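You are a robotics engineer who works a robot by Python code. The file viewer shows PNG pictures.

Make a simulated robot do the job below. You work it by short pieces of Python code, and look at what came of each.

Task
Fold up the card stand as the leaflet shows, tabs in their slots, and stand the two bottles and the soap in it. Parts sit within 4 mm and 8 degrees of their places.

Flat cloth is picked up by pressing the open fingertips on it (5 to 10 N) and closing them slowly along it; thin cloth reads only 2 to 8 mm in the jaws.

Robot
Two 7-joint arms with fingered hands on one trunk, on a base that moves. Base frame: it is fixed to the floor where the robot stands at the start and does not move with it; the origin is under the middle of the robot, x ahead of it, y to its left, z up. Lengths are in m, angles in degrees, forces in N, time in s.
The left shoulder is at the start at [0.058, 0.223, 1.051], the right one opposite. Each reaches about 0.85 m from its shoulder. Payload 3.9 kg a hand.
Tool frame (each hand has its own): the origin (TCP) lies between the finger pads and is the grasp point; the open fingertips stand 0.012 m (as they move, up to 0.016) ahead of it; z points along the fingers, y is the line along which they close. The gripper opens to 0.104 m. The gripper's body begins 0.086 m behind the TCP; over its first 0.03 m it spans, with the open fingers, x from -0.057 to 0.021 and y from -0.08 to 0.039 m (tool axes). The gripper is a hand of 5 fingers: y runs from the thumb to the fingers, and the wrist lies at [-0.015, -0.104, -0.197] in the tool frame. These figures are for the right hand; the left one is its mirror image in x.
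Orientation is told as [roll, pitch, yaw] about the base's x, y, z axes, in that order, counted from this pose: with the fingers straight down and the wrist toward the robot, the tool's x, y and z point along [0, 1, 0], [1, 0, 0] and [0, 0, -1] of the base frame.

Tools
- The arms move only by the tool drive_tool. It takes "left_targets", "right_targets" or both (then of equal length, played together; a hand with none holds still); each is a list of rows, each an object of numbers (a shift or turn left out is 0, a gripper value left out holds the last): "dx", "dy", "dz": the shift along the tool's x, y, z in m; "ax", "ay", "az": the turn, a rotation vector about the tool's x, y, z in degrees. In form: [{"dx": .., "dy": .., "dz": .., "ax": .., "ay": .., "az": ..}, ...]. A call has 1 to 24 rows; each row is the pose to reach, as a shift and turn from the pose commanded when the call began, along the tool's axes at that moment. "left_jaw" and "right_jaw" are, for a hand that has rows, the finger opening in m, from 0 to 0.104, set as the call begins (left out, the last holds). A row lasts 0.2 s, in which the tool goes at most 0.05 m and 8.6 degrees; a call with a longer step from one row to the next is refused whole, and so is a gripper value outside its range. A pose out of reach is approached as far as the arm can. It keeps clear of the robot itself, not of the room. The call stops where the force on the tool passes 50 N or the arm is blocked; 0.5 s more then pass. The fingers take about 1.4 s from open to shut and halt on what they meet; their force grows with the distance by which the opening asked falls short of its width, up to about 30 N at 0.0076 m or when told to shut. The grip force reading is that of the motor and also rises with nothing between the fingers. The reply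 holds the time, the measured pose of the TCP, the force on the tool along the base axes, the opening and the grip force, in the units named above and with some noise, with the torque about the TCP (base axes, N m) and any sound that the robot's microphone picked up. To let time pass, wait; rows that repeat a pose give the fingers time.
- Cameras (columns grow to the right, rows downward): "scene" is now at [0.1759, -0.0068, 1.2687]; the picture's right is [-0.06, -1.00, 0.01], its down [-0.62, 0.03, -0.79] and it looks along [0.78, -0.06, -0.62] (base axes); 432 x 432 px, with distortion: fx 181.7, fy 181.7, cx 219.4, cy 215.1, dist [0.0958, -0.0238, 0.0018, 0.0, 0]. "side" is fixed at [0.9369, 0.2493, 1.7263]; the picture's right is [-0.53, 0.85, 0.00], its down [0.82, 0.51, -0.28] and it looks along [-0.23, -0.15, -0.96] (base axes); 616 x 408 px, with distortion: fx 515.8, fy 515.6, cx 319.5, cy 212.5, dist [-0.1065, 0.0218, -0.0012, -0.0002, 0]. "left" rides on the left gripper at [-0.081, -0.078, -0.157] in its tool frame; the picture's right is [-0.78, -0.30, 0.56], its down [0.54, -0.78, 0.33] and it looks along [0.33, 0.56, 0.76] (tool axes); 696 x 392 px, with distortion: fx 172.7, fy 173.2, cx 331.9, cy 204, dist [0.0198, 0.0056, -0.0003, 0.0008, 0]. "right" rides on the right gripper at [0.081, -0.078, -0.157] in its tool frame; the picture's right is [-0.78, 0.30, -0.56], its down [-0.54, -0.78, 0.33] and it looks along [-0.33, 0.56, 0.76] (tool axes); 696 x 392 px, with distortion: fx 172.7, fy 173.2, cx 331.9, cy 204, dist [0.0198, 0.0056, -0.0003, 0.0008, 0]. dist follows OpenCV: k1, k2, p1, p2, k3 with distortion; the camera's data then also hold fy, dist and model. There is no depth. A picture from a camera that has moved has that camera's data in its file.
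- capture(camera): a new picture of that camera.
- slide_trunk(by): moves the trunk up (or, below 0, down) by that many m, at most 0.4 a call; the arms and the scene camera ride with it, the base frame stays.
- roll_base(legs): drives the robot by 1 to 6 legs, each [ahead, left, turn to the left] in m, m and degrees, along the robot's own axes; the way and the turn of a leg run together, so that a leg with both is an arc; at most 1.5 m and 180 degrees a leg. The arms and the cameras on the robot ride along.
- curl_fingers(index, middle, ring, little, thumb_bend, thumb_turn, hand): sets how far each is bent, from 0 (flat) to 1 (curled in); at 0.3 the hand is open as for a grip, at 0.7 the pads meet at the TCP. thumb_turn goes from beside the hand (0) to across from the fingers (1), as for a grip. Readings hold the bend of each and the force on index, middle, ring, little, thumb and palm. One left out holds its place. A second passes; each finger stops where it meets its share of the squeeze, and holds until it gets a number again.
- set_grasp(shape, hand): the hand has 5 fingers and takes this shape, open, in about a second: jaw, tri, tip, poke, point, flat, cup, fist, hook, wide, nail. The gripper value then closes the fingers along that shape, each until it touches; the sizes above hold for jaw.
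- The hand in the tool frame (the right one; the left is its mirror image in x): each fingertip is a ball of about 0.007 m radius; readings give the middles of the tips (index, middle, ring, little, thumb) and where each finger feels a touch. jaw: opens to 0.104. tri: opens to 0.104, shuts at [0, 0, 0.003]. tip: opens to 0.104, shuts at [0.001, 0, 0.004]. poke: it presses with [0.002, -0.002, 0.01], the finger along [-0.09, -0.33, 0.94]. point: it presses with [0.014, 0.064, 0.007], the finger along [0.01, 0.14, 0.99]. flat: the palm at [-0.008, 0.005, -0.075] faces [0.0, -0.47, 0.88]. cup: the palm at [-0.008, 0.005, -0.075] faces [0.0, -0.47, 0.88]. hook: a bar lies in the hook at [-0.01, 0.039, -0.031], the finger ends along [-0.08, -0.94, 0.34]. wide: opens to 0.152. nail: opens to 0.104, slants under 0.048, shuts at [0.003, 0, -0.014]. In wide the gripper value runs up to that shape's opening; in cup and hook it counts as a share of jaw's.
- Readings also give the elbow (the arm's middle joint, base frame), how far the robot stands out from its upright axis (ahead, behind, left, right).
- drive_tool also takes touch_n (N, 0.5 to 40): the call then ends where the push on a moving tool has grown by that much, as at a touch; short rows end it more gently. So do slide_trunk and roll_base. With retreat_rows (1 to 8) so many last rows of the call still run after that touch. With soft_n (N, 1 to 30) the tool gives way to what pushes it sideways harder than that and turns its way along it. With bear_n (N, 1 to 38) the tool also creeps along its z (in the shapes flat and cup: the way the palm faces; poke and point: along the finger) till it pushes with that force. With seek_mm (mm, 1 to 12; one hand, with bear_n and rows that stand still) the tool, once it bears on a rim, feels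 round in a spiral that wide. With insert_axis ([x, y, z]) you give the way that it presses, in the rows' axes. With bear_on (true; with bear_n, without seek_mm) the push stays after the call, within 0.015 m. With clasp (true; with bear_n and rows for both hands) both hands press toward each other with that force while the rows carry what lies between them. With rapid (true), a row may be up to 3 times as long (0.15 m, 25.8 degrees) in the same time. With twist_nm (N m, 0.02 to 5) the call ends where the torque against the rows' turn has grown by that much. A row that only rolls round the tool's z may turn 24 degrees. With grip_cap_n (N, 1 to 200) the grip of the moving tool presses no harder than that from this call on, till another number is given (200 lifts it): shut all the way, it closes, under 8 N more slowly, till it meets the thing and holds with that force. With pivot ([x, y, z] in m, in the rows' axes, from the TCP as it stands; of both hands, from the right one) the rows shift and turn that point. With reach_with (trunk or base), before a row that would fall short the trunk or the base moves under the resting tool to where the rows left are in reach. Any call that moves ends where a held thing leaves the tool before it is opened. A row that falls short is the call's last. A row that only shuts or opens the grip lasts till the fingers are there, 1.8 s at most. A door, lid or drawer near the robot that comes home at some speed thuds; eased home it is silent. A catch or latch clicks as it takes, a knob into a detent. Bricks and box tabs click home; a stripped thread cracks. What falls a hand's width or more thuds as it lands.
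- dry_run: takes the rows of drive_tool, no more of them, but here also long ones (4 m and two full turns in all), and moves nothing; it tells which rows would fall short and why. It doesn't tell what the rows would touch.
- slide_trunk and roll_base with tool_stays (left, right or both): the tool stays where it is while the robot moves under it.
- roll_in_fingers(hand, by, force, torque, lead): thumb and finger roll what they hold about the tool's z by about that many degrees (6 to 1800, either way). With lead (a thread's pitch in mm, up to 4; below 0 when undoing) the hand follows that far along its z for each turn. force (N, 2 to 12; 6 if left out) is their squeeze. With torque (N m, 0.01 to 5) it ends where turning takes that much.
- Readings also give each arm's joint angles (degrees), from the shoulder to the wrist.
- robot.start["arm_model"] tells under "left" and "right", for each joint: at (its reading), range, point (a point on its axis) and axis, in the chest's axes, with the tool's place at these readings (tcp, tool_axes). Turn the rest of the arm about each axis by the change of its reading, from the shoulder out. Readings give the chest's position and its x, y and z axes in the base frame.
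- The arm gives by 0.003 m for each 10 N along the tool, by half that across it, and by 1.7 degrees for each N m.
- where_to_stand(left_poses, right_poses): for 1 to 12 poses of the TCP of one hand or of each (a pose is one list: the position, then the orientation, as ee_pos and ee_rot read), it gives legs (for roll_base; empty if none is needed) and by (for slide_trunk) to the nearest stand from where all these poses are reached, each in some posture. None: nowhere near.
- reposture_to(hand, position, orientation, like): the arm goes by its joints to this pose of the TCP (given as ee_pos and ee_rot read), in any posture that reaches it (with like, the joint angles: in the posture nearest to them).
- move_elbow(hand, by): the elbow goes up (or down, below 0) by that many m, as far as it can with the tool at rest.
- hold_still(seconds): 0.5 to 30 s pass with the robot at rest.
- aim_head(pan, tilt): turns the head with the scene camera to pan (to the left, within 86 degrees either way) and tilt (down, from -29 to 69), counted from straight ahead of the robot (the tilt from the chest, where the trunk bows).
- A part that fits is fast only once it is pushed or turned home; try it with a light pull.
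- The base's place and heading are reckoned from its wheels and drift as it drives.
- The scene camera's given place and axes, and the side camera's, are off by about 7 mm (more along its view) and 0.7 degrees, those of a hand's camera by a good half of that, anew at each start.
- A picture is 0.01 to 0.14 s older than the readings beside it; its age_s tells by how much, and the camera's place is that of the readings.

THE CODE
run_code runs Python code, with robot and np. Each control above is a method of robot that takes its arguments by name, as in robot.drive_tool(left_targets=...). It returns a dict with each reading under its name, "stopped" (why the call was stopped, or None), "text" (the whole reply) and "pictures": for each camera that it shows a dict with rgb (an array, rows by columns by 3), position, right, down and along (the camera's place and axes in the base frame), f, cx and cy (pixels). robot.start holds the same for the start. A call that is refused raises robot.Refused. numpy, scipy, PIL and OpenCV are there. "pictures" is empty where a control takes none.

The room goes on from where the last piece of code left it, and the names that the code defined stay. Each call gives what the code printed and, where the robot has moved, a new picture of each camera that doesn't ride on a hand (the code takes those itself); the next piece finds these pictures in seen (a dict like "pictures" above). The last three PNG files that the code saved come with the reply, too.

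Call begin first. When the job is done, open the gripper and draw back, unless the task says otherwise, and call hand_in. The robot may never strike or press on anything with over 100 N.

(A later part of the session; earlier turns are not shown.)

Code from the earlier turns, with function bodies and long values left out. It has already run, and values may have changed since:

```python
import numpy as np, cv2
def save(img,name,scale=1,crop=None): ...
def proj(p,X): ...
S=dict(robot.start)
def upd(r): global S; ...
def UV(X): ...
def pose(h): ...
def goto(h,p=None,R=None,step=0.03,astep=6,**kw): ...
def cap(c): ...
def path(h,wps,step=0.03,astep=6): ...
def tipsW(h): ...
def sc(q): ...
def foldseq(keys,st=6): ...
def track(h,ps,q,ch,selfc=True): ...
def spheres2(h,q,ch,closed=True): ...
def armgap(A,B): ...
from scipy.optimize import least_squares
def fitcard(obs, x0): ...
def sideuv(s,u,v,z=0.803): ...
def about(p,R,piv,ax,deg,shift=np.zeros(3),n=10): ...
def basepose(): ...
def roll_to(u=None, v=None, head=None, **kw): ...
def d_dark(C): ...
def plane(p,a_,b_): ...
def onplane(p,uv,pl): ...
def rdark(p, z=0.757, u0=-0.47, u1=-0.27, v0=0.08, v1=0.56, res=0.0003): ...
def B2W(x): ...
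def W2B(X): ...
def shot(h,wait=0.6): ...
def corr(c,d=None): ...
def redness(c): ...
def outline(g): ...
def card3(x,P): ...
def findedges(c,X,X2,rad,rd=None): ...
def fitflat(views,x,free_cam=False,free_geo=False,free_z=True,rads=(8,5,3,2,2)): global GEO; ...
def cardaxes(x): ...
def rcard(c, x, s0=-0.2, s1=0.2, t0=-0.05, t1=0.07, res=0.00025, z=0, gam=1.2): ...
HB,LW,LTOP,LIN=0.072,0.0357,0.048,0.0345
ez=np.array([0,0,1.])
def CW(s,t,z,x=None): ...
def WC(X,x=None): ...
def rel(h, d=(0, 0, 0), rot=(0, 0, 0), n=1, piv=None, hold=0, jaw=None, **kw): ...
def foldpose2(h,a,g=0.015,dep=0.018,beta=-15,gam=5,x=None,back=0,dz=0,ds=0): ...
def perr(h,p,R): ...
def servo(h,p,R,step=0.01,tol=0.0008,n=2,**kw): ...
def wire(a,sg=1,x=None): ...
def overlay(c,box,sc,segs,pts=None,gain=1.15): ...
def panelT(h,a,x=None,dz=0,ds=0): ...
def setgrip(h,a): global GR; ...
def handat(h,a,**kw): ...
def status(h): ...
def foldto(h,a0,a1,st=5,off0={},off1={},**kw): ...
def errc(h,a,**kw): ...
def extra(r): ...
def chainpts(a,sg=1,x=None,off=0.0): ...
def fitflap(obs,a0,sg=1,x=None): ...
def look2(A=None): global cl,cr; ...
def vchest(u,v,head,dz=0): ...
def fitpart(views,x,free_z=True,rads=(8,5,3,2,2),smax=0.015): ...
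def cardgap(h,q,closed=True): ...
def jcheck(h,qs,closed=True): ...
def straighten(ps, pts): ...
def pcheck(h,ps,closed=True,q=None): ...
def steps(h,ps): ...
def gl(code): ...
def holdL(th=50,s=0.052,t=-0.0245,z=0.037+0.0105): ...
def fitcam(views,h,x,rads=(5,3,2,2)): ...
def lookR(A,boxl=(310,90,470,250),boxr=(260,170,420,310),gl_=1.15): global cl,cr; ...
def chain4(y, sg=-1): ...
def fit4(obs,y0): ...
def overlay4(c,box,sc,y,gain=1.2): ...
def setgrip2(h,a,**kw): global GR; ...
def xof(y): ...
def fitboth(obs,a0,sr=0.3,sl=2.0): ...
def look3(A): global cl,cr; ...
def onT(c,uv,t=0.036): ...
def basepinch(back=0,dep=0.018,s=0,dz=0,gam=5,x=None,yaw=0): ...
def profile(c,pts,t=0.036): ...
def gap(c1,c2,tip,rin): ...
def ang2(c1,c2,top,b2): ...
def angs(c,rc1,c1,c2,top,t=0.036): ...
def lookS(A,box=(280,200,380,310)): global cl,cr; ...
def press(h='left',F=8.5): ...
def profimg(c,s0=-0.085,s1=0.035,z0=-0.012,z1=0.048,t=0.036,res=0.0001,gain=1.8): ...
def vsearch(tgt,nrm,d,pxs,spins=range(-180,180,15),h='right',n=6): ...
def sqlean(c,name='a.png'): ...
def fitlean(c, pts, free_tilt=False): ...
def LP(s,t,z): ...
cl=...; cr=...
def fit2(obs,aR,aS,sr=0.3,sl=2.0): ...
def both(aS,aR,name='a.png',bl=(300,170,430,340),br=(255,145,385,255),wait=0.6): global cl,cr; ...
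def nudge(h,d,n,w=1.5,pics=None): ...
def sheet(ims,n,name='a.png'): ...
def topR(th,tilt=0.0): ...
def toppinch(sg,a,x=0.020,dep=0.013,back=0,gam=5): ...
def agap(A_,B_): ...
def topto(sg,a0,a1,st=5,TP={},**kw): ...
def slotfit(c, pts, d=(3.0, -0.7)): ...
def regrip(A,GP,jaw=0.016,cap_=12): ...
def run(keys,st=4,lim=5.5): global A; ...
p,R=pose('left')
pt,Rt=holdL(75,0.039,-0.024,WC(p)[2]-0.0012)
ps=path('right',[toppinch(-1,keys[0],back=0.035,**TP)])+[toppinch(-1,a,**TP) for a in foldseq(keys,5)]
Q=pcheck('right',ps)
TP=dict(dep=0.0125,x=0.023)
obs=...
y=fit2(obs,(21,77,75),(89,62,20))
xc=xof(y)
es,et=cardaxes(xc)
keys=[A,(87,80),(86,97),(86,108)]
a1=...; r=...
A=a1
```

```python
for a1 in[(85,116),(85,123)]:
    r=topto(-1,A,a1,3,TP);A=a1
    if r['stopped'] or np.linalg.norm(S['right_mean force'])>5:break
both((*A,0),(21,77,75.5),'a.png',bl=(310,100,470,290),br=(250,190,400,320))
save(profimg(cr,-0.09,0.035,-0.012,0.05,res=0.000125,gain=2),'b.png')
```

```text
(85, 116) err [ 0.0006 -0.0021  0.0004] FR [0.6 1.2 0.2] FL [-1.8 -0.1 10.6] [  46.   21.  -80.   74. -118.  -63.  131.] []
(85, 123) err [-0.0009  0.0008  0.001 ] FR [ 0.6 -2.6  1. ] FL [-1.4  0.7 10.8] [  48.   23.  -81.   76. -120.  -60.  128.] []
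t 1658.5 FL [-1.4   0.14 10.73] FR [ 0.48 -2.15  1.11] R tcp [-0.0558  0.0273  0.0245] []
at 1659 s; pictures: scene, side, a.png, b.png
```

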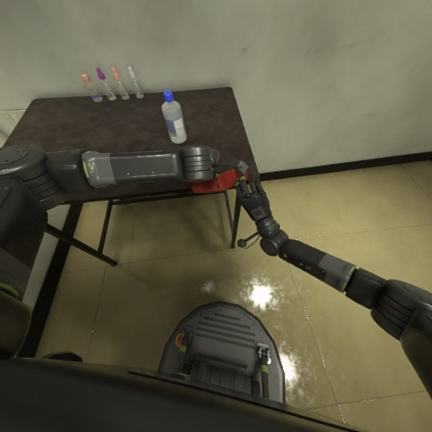

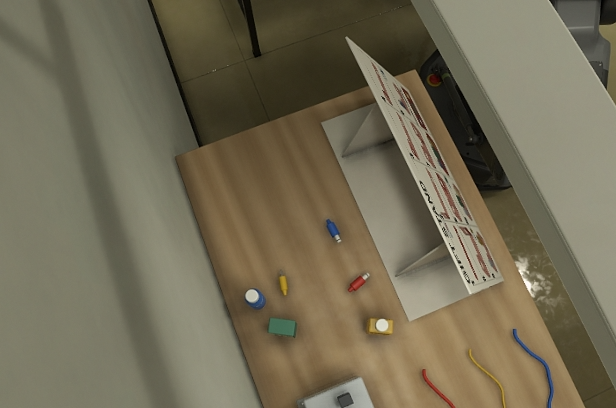

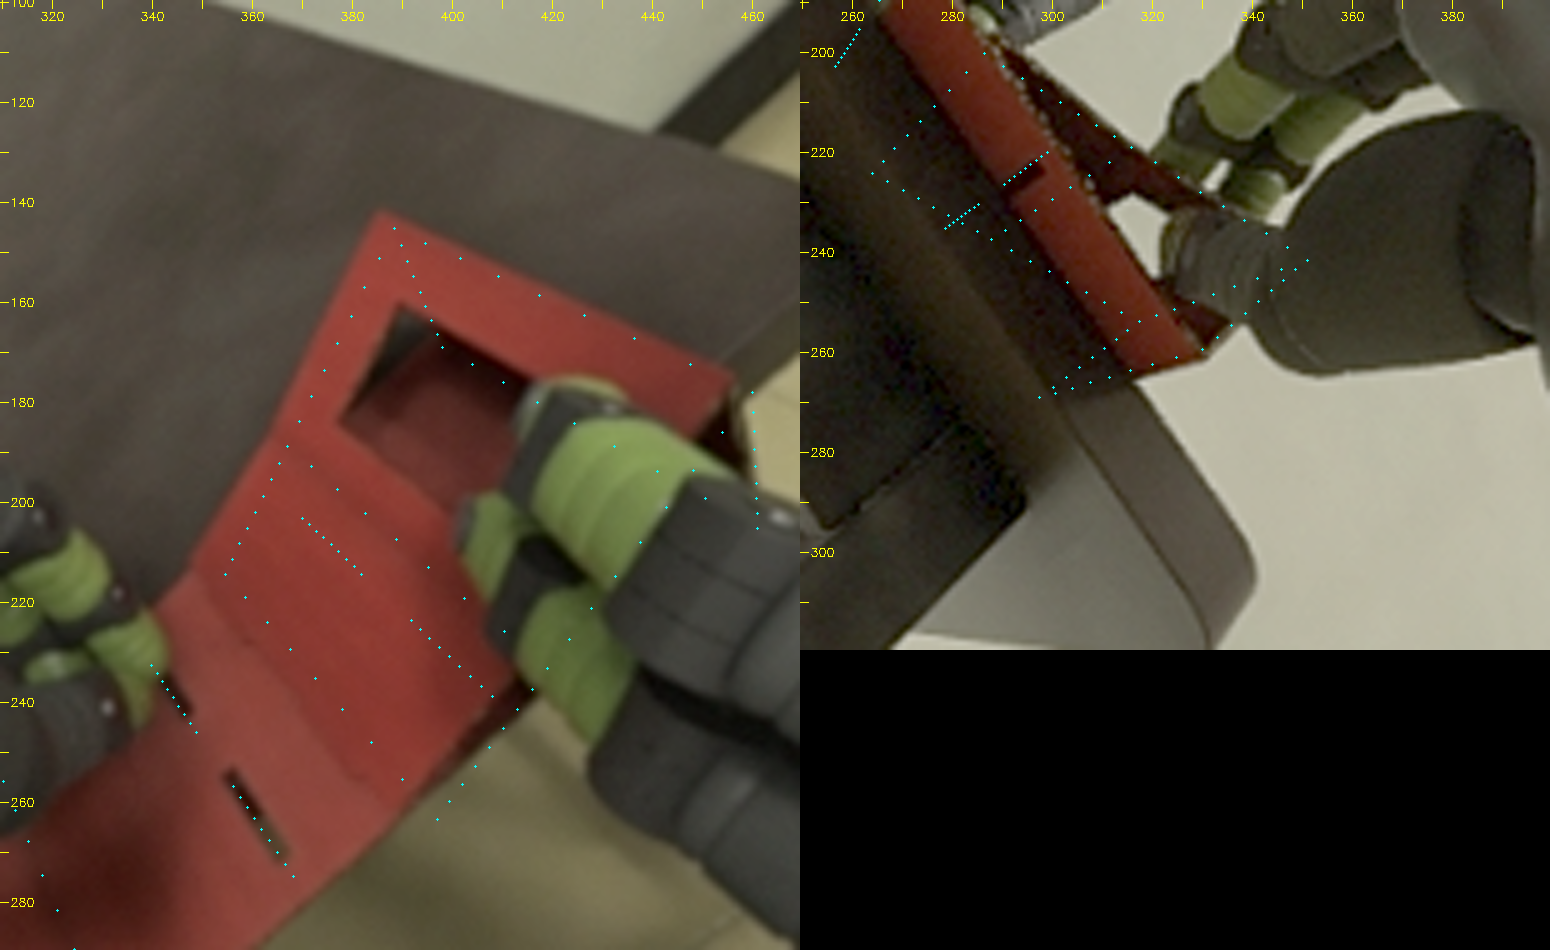

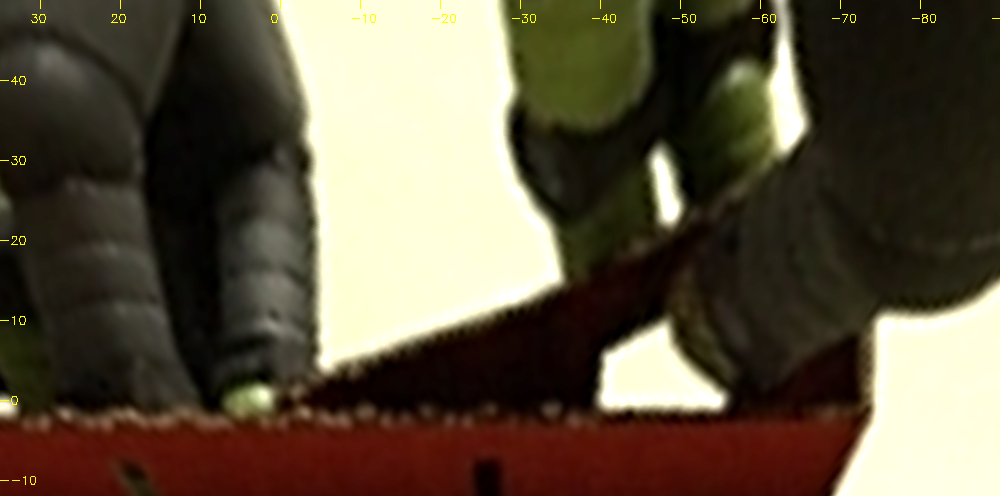

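```python
r=topto(-1,A,(86,100),5,TP);r=topto(-1,(86,100),(87,91),5,TP)
r=rel('right',(0,0,0),n=1,hold=3,jaw=0.016);r=rel('right',0.035*et,n=4);extra(r)
A=(88,89,8);GP=dict(beta=0,g=0.021,dep=0.018)
r=goto('right',*foldpose2('right',A,back=0.04,**GP),step=0.012)
both(A,(21,77,75.5),'a.png',bl=(310,100,470,290),br=(250,190,400,320))
save(profimg(cr,-0.09,0.035,-0.012,0.05,res=0.000125,gain=2),'b.png')
```

```text
(86, 100) err [ 0.0007 -0.0009 -0.0003] FR [ 0.1 -1.   1. ] FL [-1.6  0.6 10.4] [  44.   16.  -77.   72. -114.  -69.  138.] []
(87, 91) err [-0.0005  0.0006  0.0001] FR [-0.3 -1.4  0.5] FL [-1.2  0.6 10.8] [  42.   14.  -76.   72. -112.  -71.  141.] []
[]
t 1667.7 FL [-1.61  0.81 10.46] FR [ 0.01 -0.24 -0.1 ] R tcp [-0.0031  0.061   0.0336] []
at 1668 s; pictures: scene, side, a.png, b.png
```

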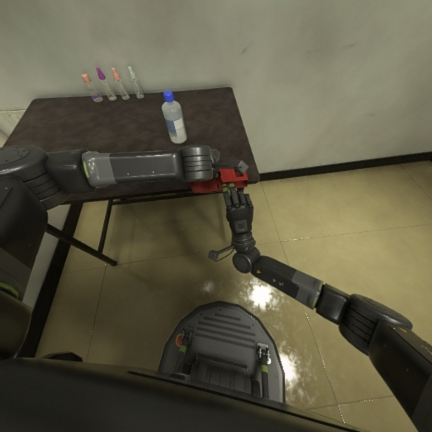

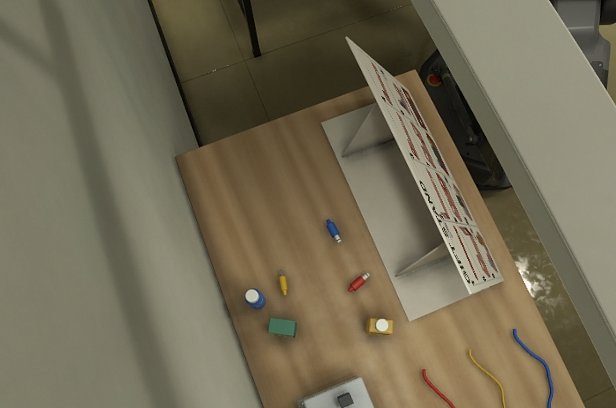

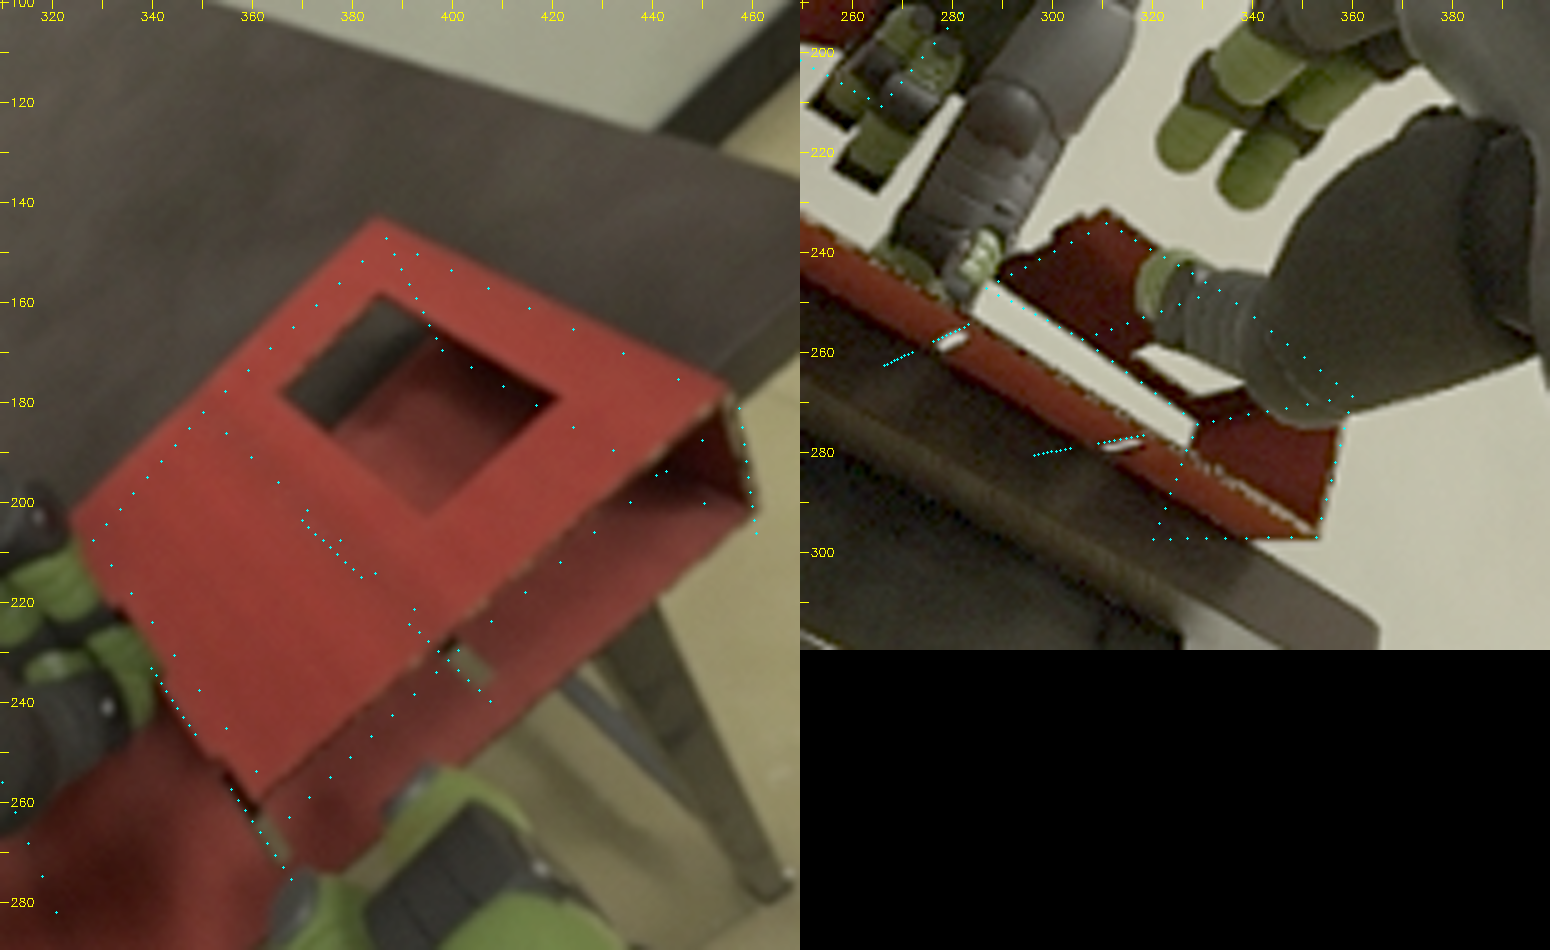

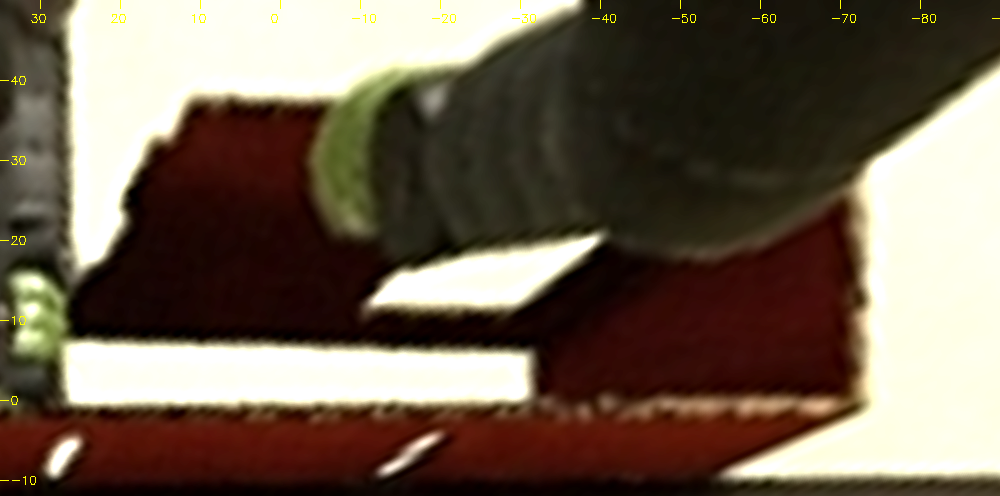

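```python
A=(90,88,1.5)
if regrip(A,GP):
    ok=run([A,(87,86,25),(86,85,55),(86,85,85),(86,85,108),(86,85,123)],st=5)
both(A,(21,77,75.5),'a.png',bl=(310,100,470,290),br=(260,180,400,300))
```

```text
servo right [0.0029 0.122 ]
[]
grip [ 0.0227 -0.019  -0.0015]
[[0.0319, -0.0151, -0.0067], [0.0139, -0.0163, -0.0079], [0.0231, -0.0148, 0.0041]]
(87, 86, 25) err [-0.0004  0.0006 -0.0012] FR [-0.1 -1.5 -0.1] FL [-1.3  0.4 10.6] [  46.   14.  -80.   73. -117.  -63.  127.] []
(86, 85, 55) err [-0.      0.0016  0.0019] FR [-0.4 -0.8  0.2] FL [-1.3  0.5 10.7] [  51.   23.  -83.   81. -121.  -47.  113.] []
(86, 85, 85) err [ 0.0007 -0.0017 -0.0007] FR [-0.1  1.4 -0. ] FL [-1.4 -1.2 10.1] [  57.   30.  -84.   90. -122.  -25.   96.] []
(86, 85, 108) err [-0.0006 -0.0005  0.0007] FR [ 0.3 -1.2  2.1] FL [-1.1 -0.6 10.1] [  56.   32.  -75.   97. -123.    0.   79.] []
(86, 85, 123) err [ 0.0016 -0.0008  0.002 ] FR [ 2.4 -1.8  4.6] FL [-1.7 -0.7 10.2] [  53.   31.  -68.  101. -136.   17.   79.] []
limit
t 1687.9 FL [-1.44 -0.74 10.14] FR [ 2.   -1.89  5.1 ] R tcp [-0.0334  0.0181  0.0228] []
at 1688 s; pictures: scene, side, a.png
```

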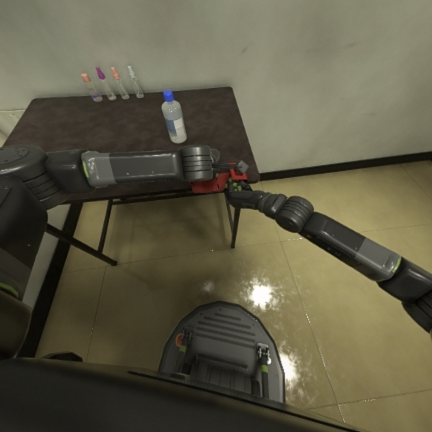

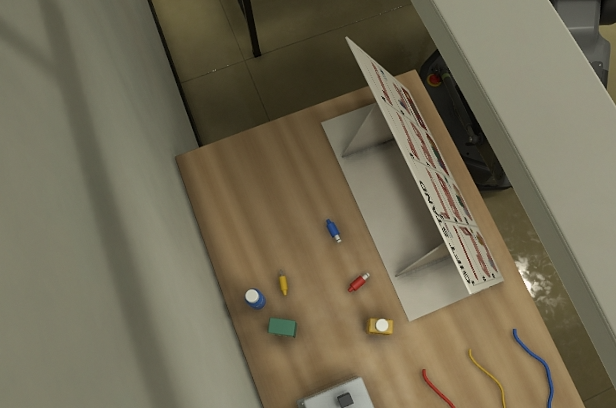

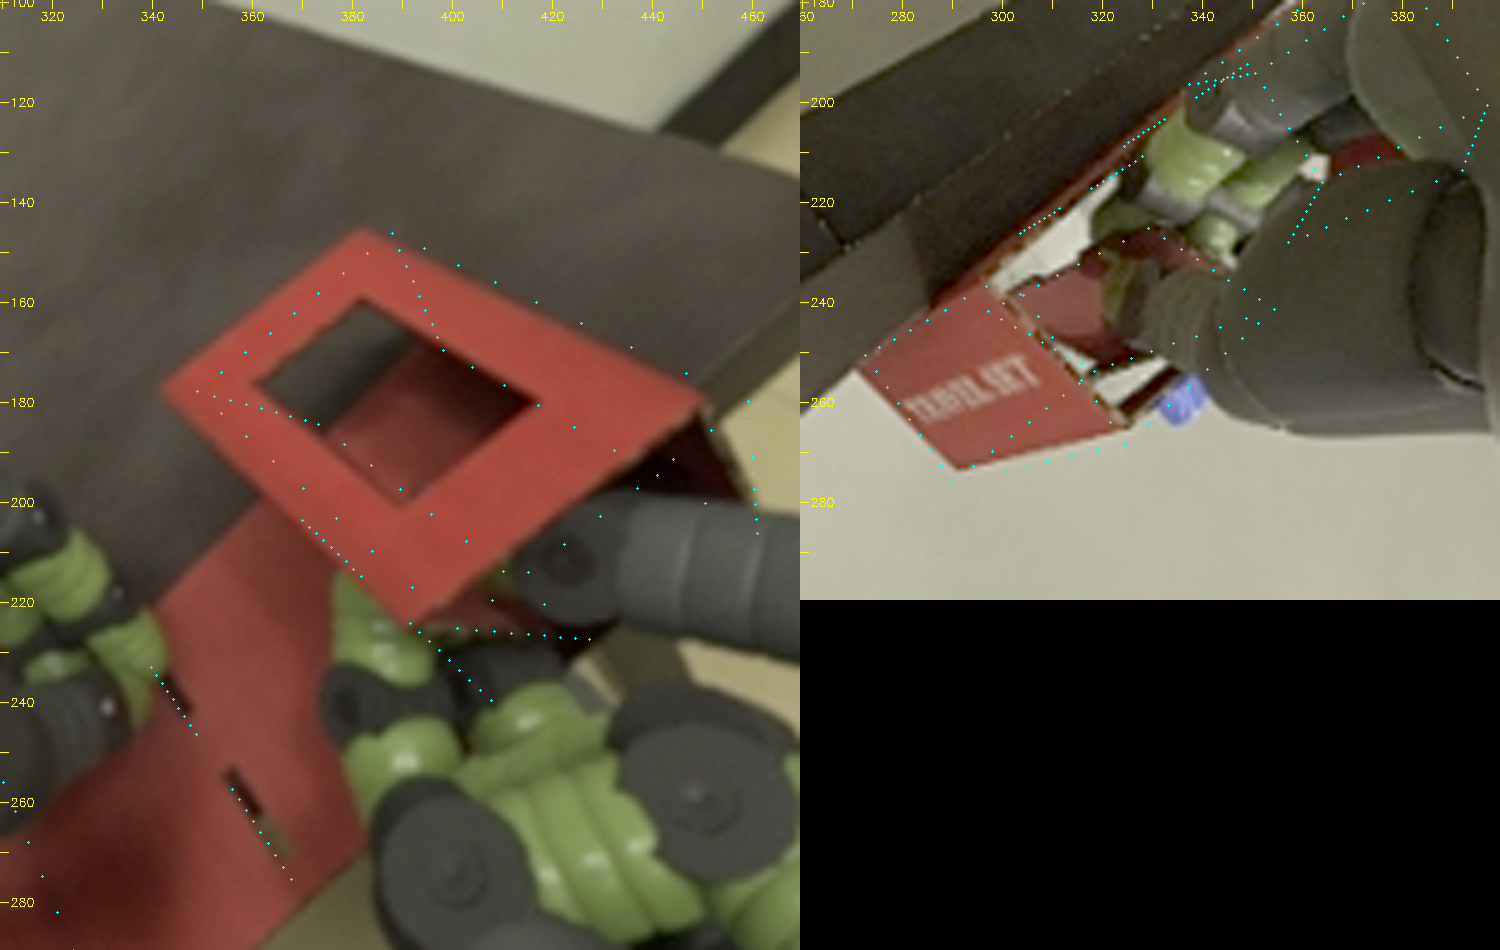

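```python
ok=run([A,(87,83,110),(88,83,99)],st=4,lim=9)
r=rel('right',(0,0,0),n=1,hold=3,jaw=0.012);extra(r)
r=rel('right',0.04*et+0.002*ez,n=4);extra(r)
both((90,89,90),(21,77,75.5),'a.png',bl=(310,100,470,290),br=(260,180,400,300),wait=2)
```

```text
(87, 83, 110) err [-0.0029  0.0006 -0.001 ] FR [-1.7 -1.9  4.3] FL [-0.6 -0.3 10.3] [  55.   32.  -73.   98. -125.    2.   79.] []
(88, 83, 99) err [-0.      0.0003 -0.0011] FR [-0.6 -0.9  0.3] FL [-1.  -0.4 10. ] [  57.   32.  -79.   95. -121.  -10.   84.] []
[]
[]
t 1697.5 FL [-0.65 -0.42 10.23] FR [0.07 0.02 0.04] R tcp [-0.0236  0.0602  0.0209] []
at 1698 s; pictures: scene, side, a.png
```

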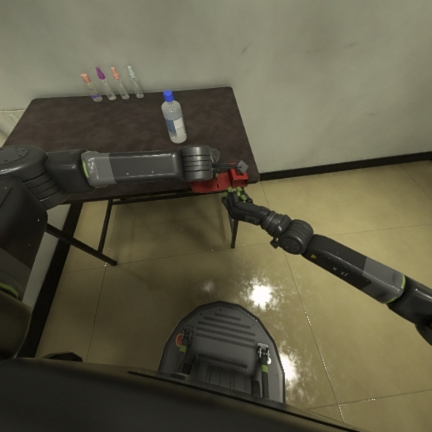

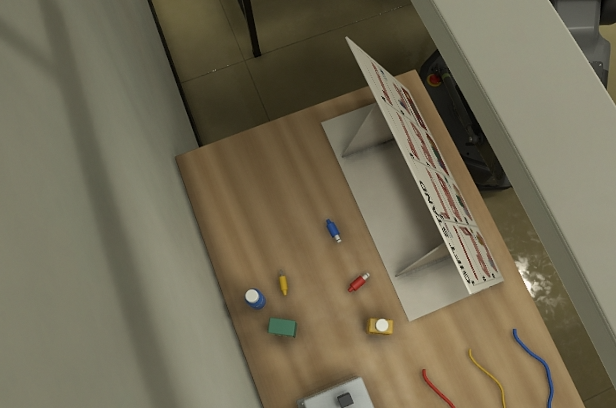

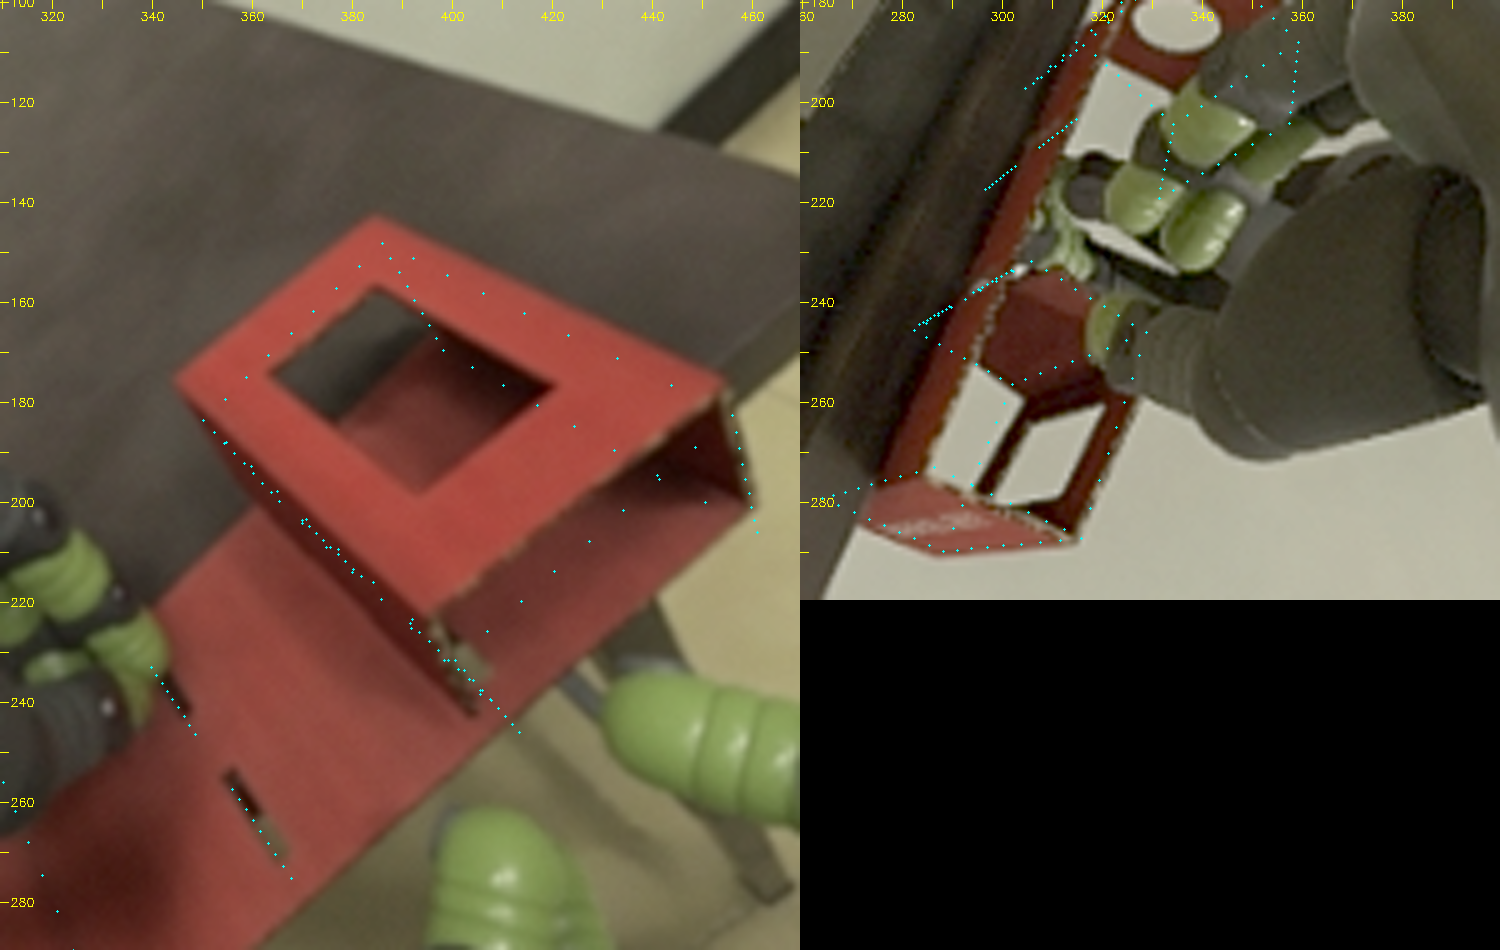

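```python
obs=[(cl,-1,(0,1),(461.5,201),0),(cl,-1,(1,1),(455,175.5),1),(cl,-1,(1,-1),(384.7,142.3),1),(cl,-1,(2,1),(394,222.5),1),(cl,-1,(2,-1),(343.7,175.5),1),(cl,-1,(3,1),(404.5,242.5),0),
(cr,-1,(0,1),(284.7,274.7),0),(cr,-1,(1,1),(315.3,288.3),1),(cr,-1,(1,-1),(287.5,291),1),(cr,-1,(3,1),(310,232.5),0),(cr,-1,(2,-1),(304.3,258.7),0)]
y=fit2(obs,(21,77,75),(89,85,90))
save(profimg(cr,-0.09,0.035,-0.012,0.05,res=0.000125,gain=2),'b.png')
```

```text
pose [-0.0024 -0.0014 -0.325 ] dz -0.0 square [92.7 78.4 90. ] round [21. 77. 75.] px [-0.2 -0.2 -1.6 -3.2]
[-1.1 -0.8 -0.4  0.9  0.2  0.2  0.3  0.5  0.8 -0.2  0.4 -0.3  0.   0.4 -0.1  0.4  0.1  0.4  0.8 -0.4  0.2  0.5]
at 1698 s; pictures: b.png
```

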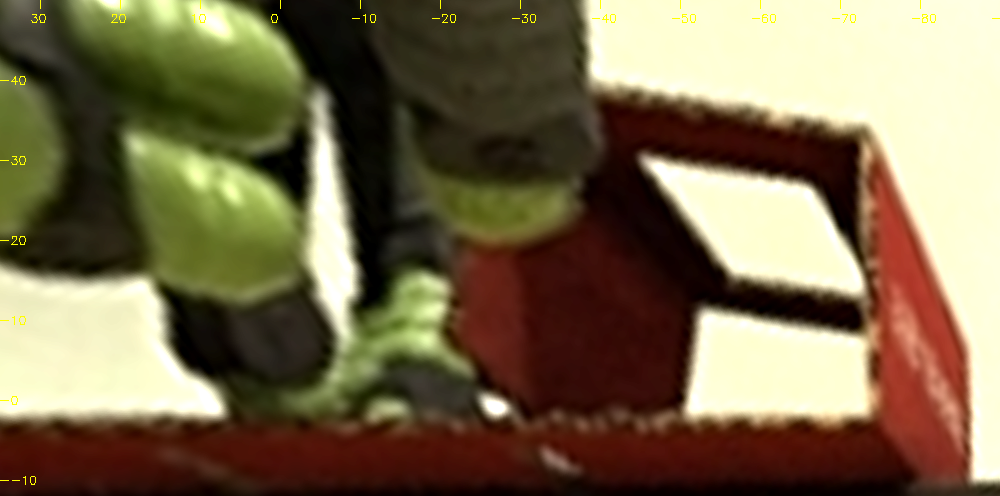

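```python
xc=xof(y);es,et=cardaxes(xc)
def topcorners(c,box=(325,125,470,240)):
    x0,y0,x1,y1=box;im=cv2.resize(c['rgb'][y0:y1,x0:x1],None,fx=4,fy=4,interpolation=cv2.INTER_CUBIC).astype(float)
    r,g,b=im[...,0],im[...,1],im[...,2];red=r-(g+b)/2
    thr=0.55*np.percentile(red,95);m=(red>thr).astype(np.uint8)
    n,lab,st_,_=cv2.connectedComponentsWithStats(m);k=1+np.argmax(st_[1:,4]);ys,xs=np.nonzero(lab==k)
    P=np.c_[(xs+.5)/4-.5+x0,(ys+.5)/4-.5+y0]
    def ext(d):
        v=P@np.array(d);return P[v>v.max()-0.4].mean(0)
    return ext((-0.15,-1)),ext((-1,-0.35))
def modelc(a):
    P=chainpts((*a,90),-1,None,0.001);return proj(corr(cl),P[(1,-1)])[0],proj(corr(cl),P[(2,-1)])[0]
c2p,c3p=topcorners(cl);m2,m3=modelc((92.3,78.8));OFFC=(c2p-m2,c3p-m3);print(c2p,c3p,OFFC)
def measure(c=None):
    c=cap('left') if c is None else c;a,b=topcorners(c)
    f=lambda v:np.r_[modelc(v)[0]+OFFC[0]-a,modelc(v)[1]+OFFC[1]-b]
    o=least_squares(f,[90.,85.]);return o.x.round(1),round(float(np.abs(o.fun).max()),1)
for k in range(3):print(measure())
A=(92.3,78.8,90);GP=dict(beta=0,g=0.016,dep=0.018)
if regrip(A,GP):
    print(measure())
    for a1 in[(91,76,62),(89,74,32),(87,72,2)]:
        ok=run([A,a1],st=5);print(measure())
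    ok=run([A,(88,72,14)],st=5)
    r=rel('right',(0,0,0),n=1,hold=3,jaw=0.016);r=rel('right',0.04*et,n=4);extra(r)
    A=(90,76,20);r=goto('right',*toppinch(-1,A,back=0.035,**TP),step=0.012)
both(A,(21,77,75.5),'a.png',bl=(310,100,470,290),br=(240,190,400,330))
```

```text
[384.1719 143.5781] [345.4205 175.0795] (array([-2.4359, -1.9492]), array([-0.7669, -3.2028]))
(array([92.4, 78.8]), 0.1)
(array([92.3, 78.9]), 0.1)
(array([92.1, 78.9]), 0.1)
servo right [0.0007 0.3644]
[]
grip [ 0.017  -0.0211  0.0008]
[[0.0264, -0.0174, -0.0059], [0.0088, -0.0186, -0.006], [0.0174, -0.0181, 0.0067]]
(array([96.2, 74.8]), 0.2)
(91, 76, 62) err [ 0.0008 -0.0007  0.    ] FR [-0.2 -0.8  0.1] FL [-0.8 -0.3 10.5] [  52.   25.  -83.   83. -121.  -44.  111.] []
(array([95.5, 70.8]), 0.2)
(89, 74, 32) err [ 0.0003 -0.0013  0.0014] FR [-0.2 -1.5 -0.1] FL [-0.9  0.2 10.4] [  46.   15.  -79.   75. -115.  -63.  128.] []
(array([112.1,  62.8]), 13.2)
(87, 72, 2) err [ 0.0004 -0.0004 -0.0005] FR [-0.2 -3.4  0. ] FL [-1.1  1.  11.1] [  40.    5.  -72.   72. -106.  -75.  144.] []
(array([102.1,  58.5]), 13.6)
(88, 72, 14) err [-0.0001  0.0005 -0.0002] FR [ 0.  -3.5  0.3] FL [-1.2  0.9 10.6] [  42.    9.  -75.   73. -110.  -71.  138.] []
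[]
t 1718.9 FL [-1.02  0.54 10.71] FR [-0.22 -0.06 -0.03] R tcp [-0.051   0.0592  0.0411] []
at 1719 s; pictures: scene, side, a.png
```

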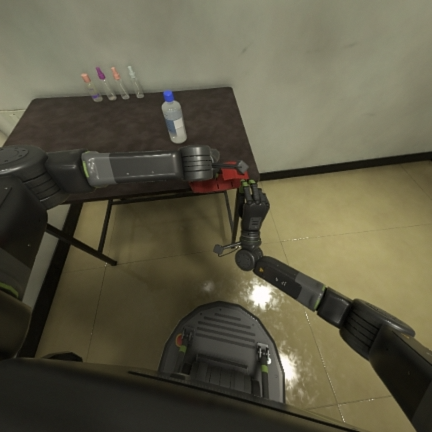

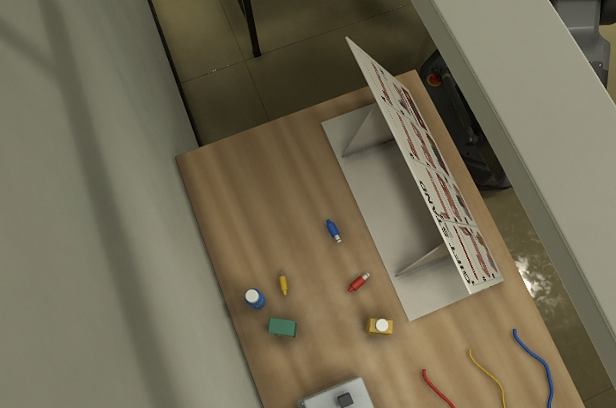

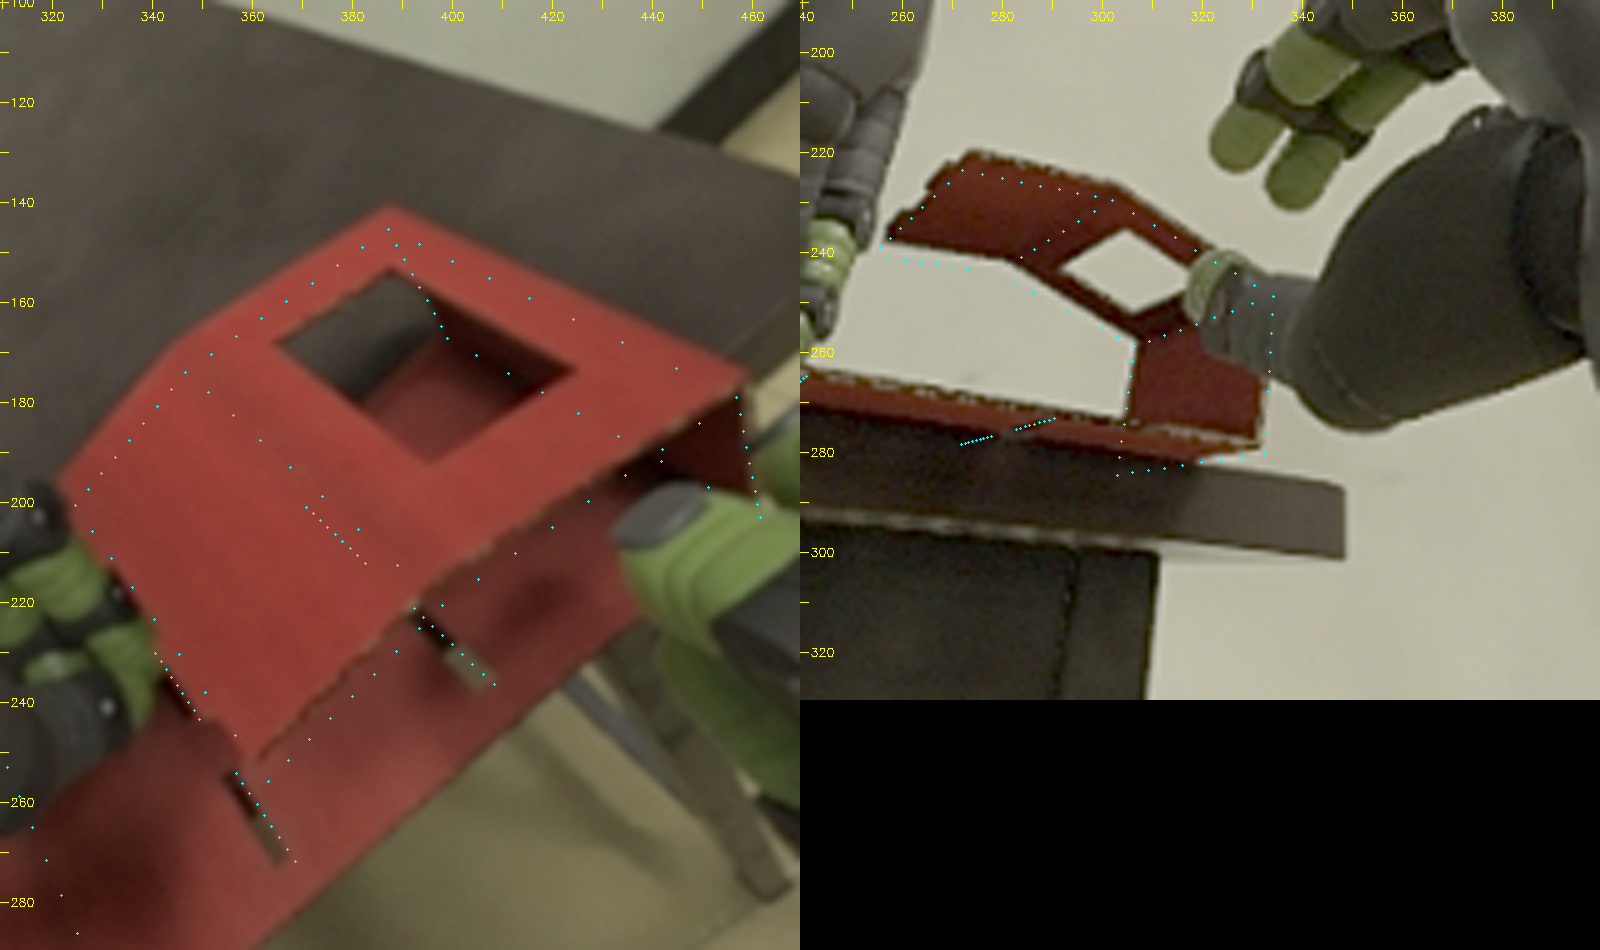

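```python
def topcorners(c,box=(325,125,470,240)):
    x0,y0,x1,y1=box;im=cv2.resize(c['rgb'][y0:y1,x0:x1],None,fx=4,fy=4,interpolation=cv2.INTER_CUBIC).astype(float)
    red=im[...,0]-(im[...,1]+im[...,2])/2
    thr=0.55*np.percentile(red,95);m=(red>thr).astype(np.uint8)
    n,lab,st_,_=cv2.connectedComponentsWithStats(m);k=1+np.argmax(st_[1:,4]);ys,xs=np.nonzero(lab==k)
    P=np.c_[(xs+.5)/4-.5+x0,(ys+.5)/4-.5+y0]
    def ext(P,d):
        v=P@np.array(d);return P[v>v.max()-0.4].mean(0)
    a=ext(P,(-0.15,-1))
    sx,sy=int((a[0]-x0)*4),int((a[1]+19-y0)*4)
    n,lab2=cv2.connectedComponents(1-m);k=lab2[sy,sx];ys,xs=np.nonzero(lab2==k);H=np.c_[(xs+.5)/4-.5+x0,(ys+.5)/4-.5+y0]
    return a,ext(H,(-1,0.1))
def modelc(a):
    P=chainpts((*a,90),-1,None,0.001);ph=np.radians(a[0]+a[1]);c2=np.array([HB+LW*np.cos(np.radians(a[0])),-0.001+LW*np.sin(np.radians(a[0]))])
    hq=c2+0.03675*np.array([np.cos(ph),np.sin(ph)])+0.001*np.array([np.sin(ph),-np.cos(ph)])
    return proj(corr(CL0),P[(1,-1)])[0],proj(corr(CL0),CW(-hq[0],-0.02085,hq[1]))[0]
CL0=cl
c2p,hp=topcorners(cl);print(c2p,hp)
# calibrate on the picture of the known rest (92.3,78.8): c2 corner and hole corner as seen then
m2,mh=modelc((92.3,78.8));OFFC=(np.array([384.17,143.58])-m2,np.array([363.6,174.2])-mh);print(OFFC)
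print(measure(cl))
obs=[(cr,-1,(0,1),(332,278),0),(cr,-1,(1,-1),(307,257.5),0),(cr,-1,(0,-1),(304.7,274),0),(cr,-1,(2,1),(303,226.3),1),(cr,-1,(3,1),(274.5,220),0),(cr,-1,(2,-1),(281,241.3),0),(cr,-1,(3,-1),(258,237.5),0),
(cl,-1,(1,1),(459.3,173.5),1),(cl,-1,(1,-1),(387.7,140.3),1),(cl,-1,(3,1),(360.5,252),1),(cl,-1,(3,-1),(321,195.3),1),(cl,-1,(2,1),(397,216),1),(cl,-1,(2,-1),(345,168),1)]
y=fit2(obs,(21,77,75),(89,75,20))
```

```text
[387.1908 141.5461] [365.55  168.375]
(array([-2.2495, -1.6923]), array([-0.7353, -2.723 ]))
(array([86.7, 78.5]), 0.7)
pose [ 0.0002 -0.0008 -0.8197] dz 0.0043 square [86.3 79.3 19.4] round [21. 77. 75.] px [-0.1 -0.3 -0.3  0.7]
[ 0.2 -2.2  1.4 -1.5 -1.1  6.9  0.8 -1.  -0.2 -0.4  0.4 -0.  -1.3 -0.2  0.3 -0.9  0.3 -0.5 -0.9 -0.1  0.8  0.9 -0.6 -0.4  0.2  0.9]
at 1719 s; pictures: none, as the robot has not moved
```

```python
A=(86.5,78.8)
r=goto('right',*toppinch(-1,A,back=0.03,**TP),step=0.01)
r=goto('right',*toppinch(-1,A,**TP),step=0.006,touch_n=3.5);extra(r)
assert not r['stopped']
servo('right',*toppinch(-1,A,**TP),step=0.004)
r=rel('right',(0,0,0),n=1,hold=2,jaw=0.0,grip_cap_n=12);extra(r)
upd(robot.hold_still(seconds=0.5));print('pinched',measure())
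bias=np.zeros(2);prev=np.array(A)
for tgt in[(86,92),(86,104),(85.5,113),(85,119),(85,124)]:
    cmd=np.array(tgt)+bias
    r=topto(-1,tuple(prev),tuple(cmd.round(1)),4,TP);prev=cmd.round(1);m,e=measure();print('   measured',m,e)
    if e<2:bias+=np.clip(0.7*(np.array(tgt)-m),-4,4)
    if r['stopped'] or np.linalg.norm(S['right_mean force'])>5.5:break
A=tuple(prev);both((*m,0),(21,77,75.5),'a.png',bl=(310,100,470,290),br=(250,190,400,320))
save(profimg(cr,-0.09,0.035,-0.012,0.05,res=0.000125,gain=2),'b.png')
```

```text
[]
servo right [0.0007 0.3161]
[]
pinched (array([139.9,  41.7]), 34.1)
(np.float64(86.0), np.float64(92.0)) err [-0.0004 -0.0006  0.001 ] FR [ 0.2 -1.3  1.6] FL [-0.8  0.9 10.9] [  42.   14.  -76.   72. -111.  -72.  141.] []
   measured [139.6  42.2] 34.2
(np.float64(86.0), np.float64(104.0)) err [0.0009 0.0002 0.0004] FR [ 0.1 -1.7  2.5] FL [-0.8  0.8 10.6] [  45.   18.  -78.   73. -115.  -68.  136.] []
   measured [125.2  63. ] 24.2
(np.float64(85.5), np.float64(113.0)) err [0.0001 0.0004 0.0003] FR [-0.1 -1.6  3.9] FL [-0.7  0.5 10.7] [  46.   20.  -79.   74. -117.  -64.  132.] []
   measured [121.7  67.1] 26.3
(np.float64(85.0), np.float64(119.0)) err [-0.0005 -0.001   0.0003] FR [-0.3 -1.4  4.4] FL [-1.2  0.4 10.7] [  47.   22.  -80.   75. -119.  -62.  130.] []
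   measured [121.3  67.4] 26.4
(np.float64(85.0), np.float64(124.0)) err [-0.0001  0.0003  0.001 ] FR [ 0.2 -3.1  4.6] FL [-1.   0.5 10.5] [  48.   23.  -81.   76. -120.  -60.  127.] []
   measured [120.9  67.9] 26.6
t 1736.7 FL [-0.92  0.73 10.4 ] FR [ 0.31 -2.75  4.01] R tcp [-0.0553  0.0268  0.0242] []
at 1737 s; pictures: scene, side, a.png, b.png
```

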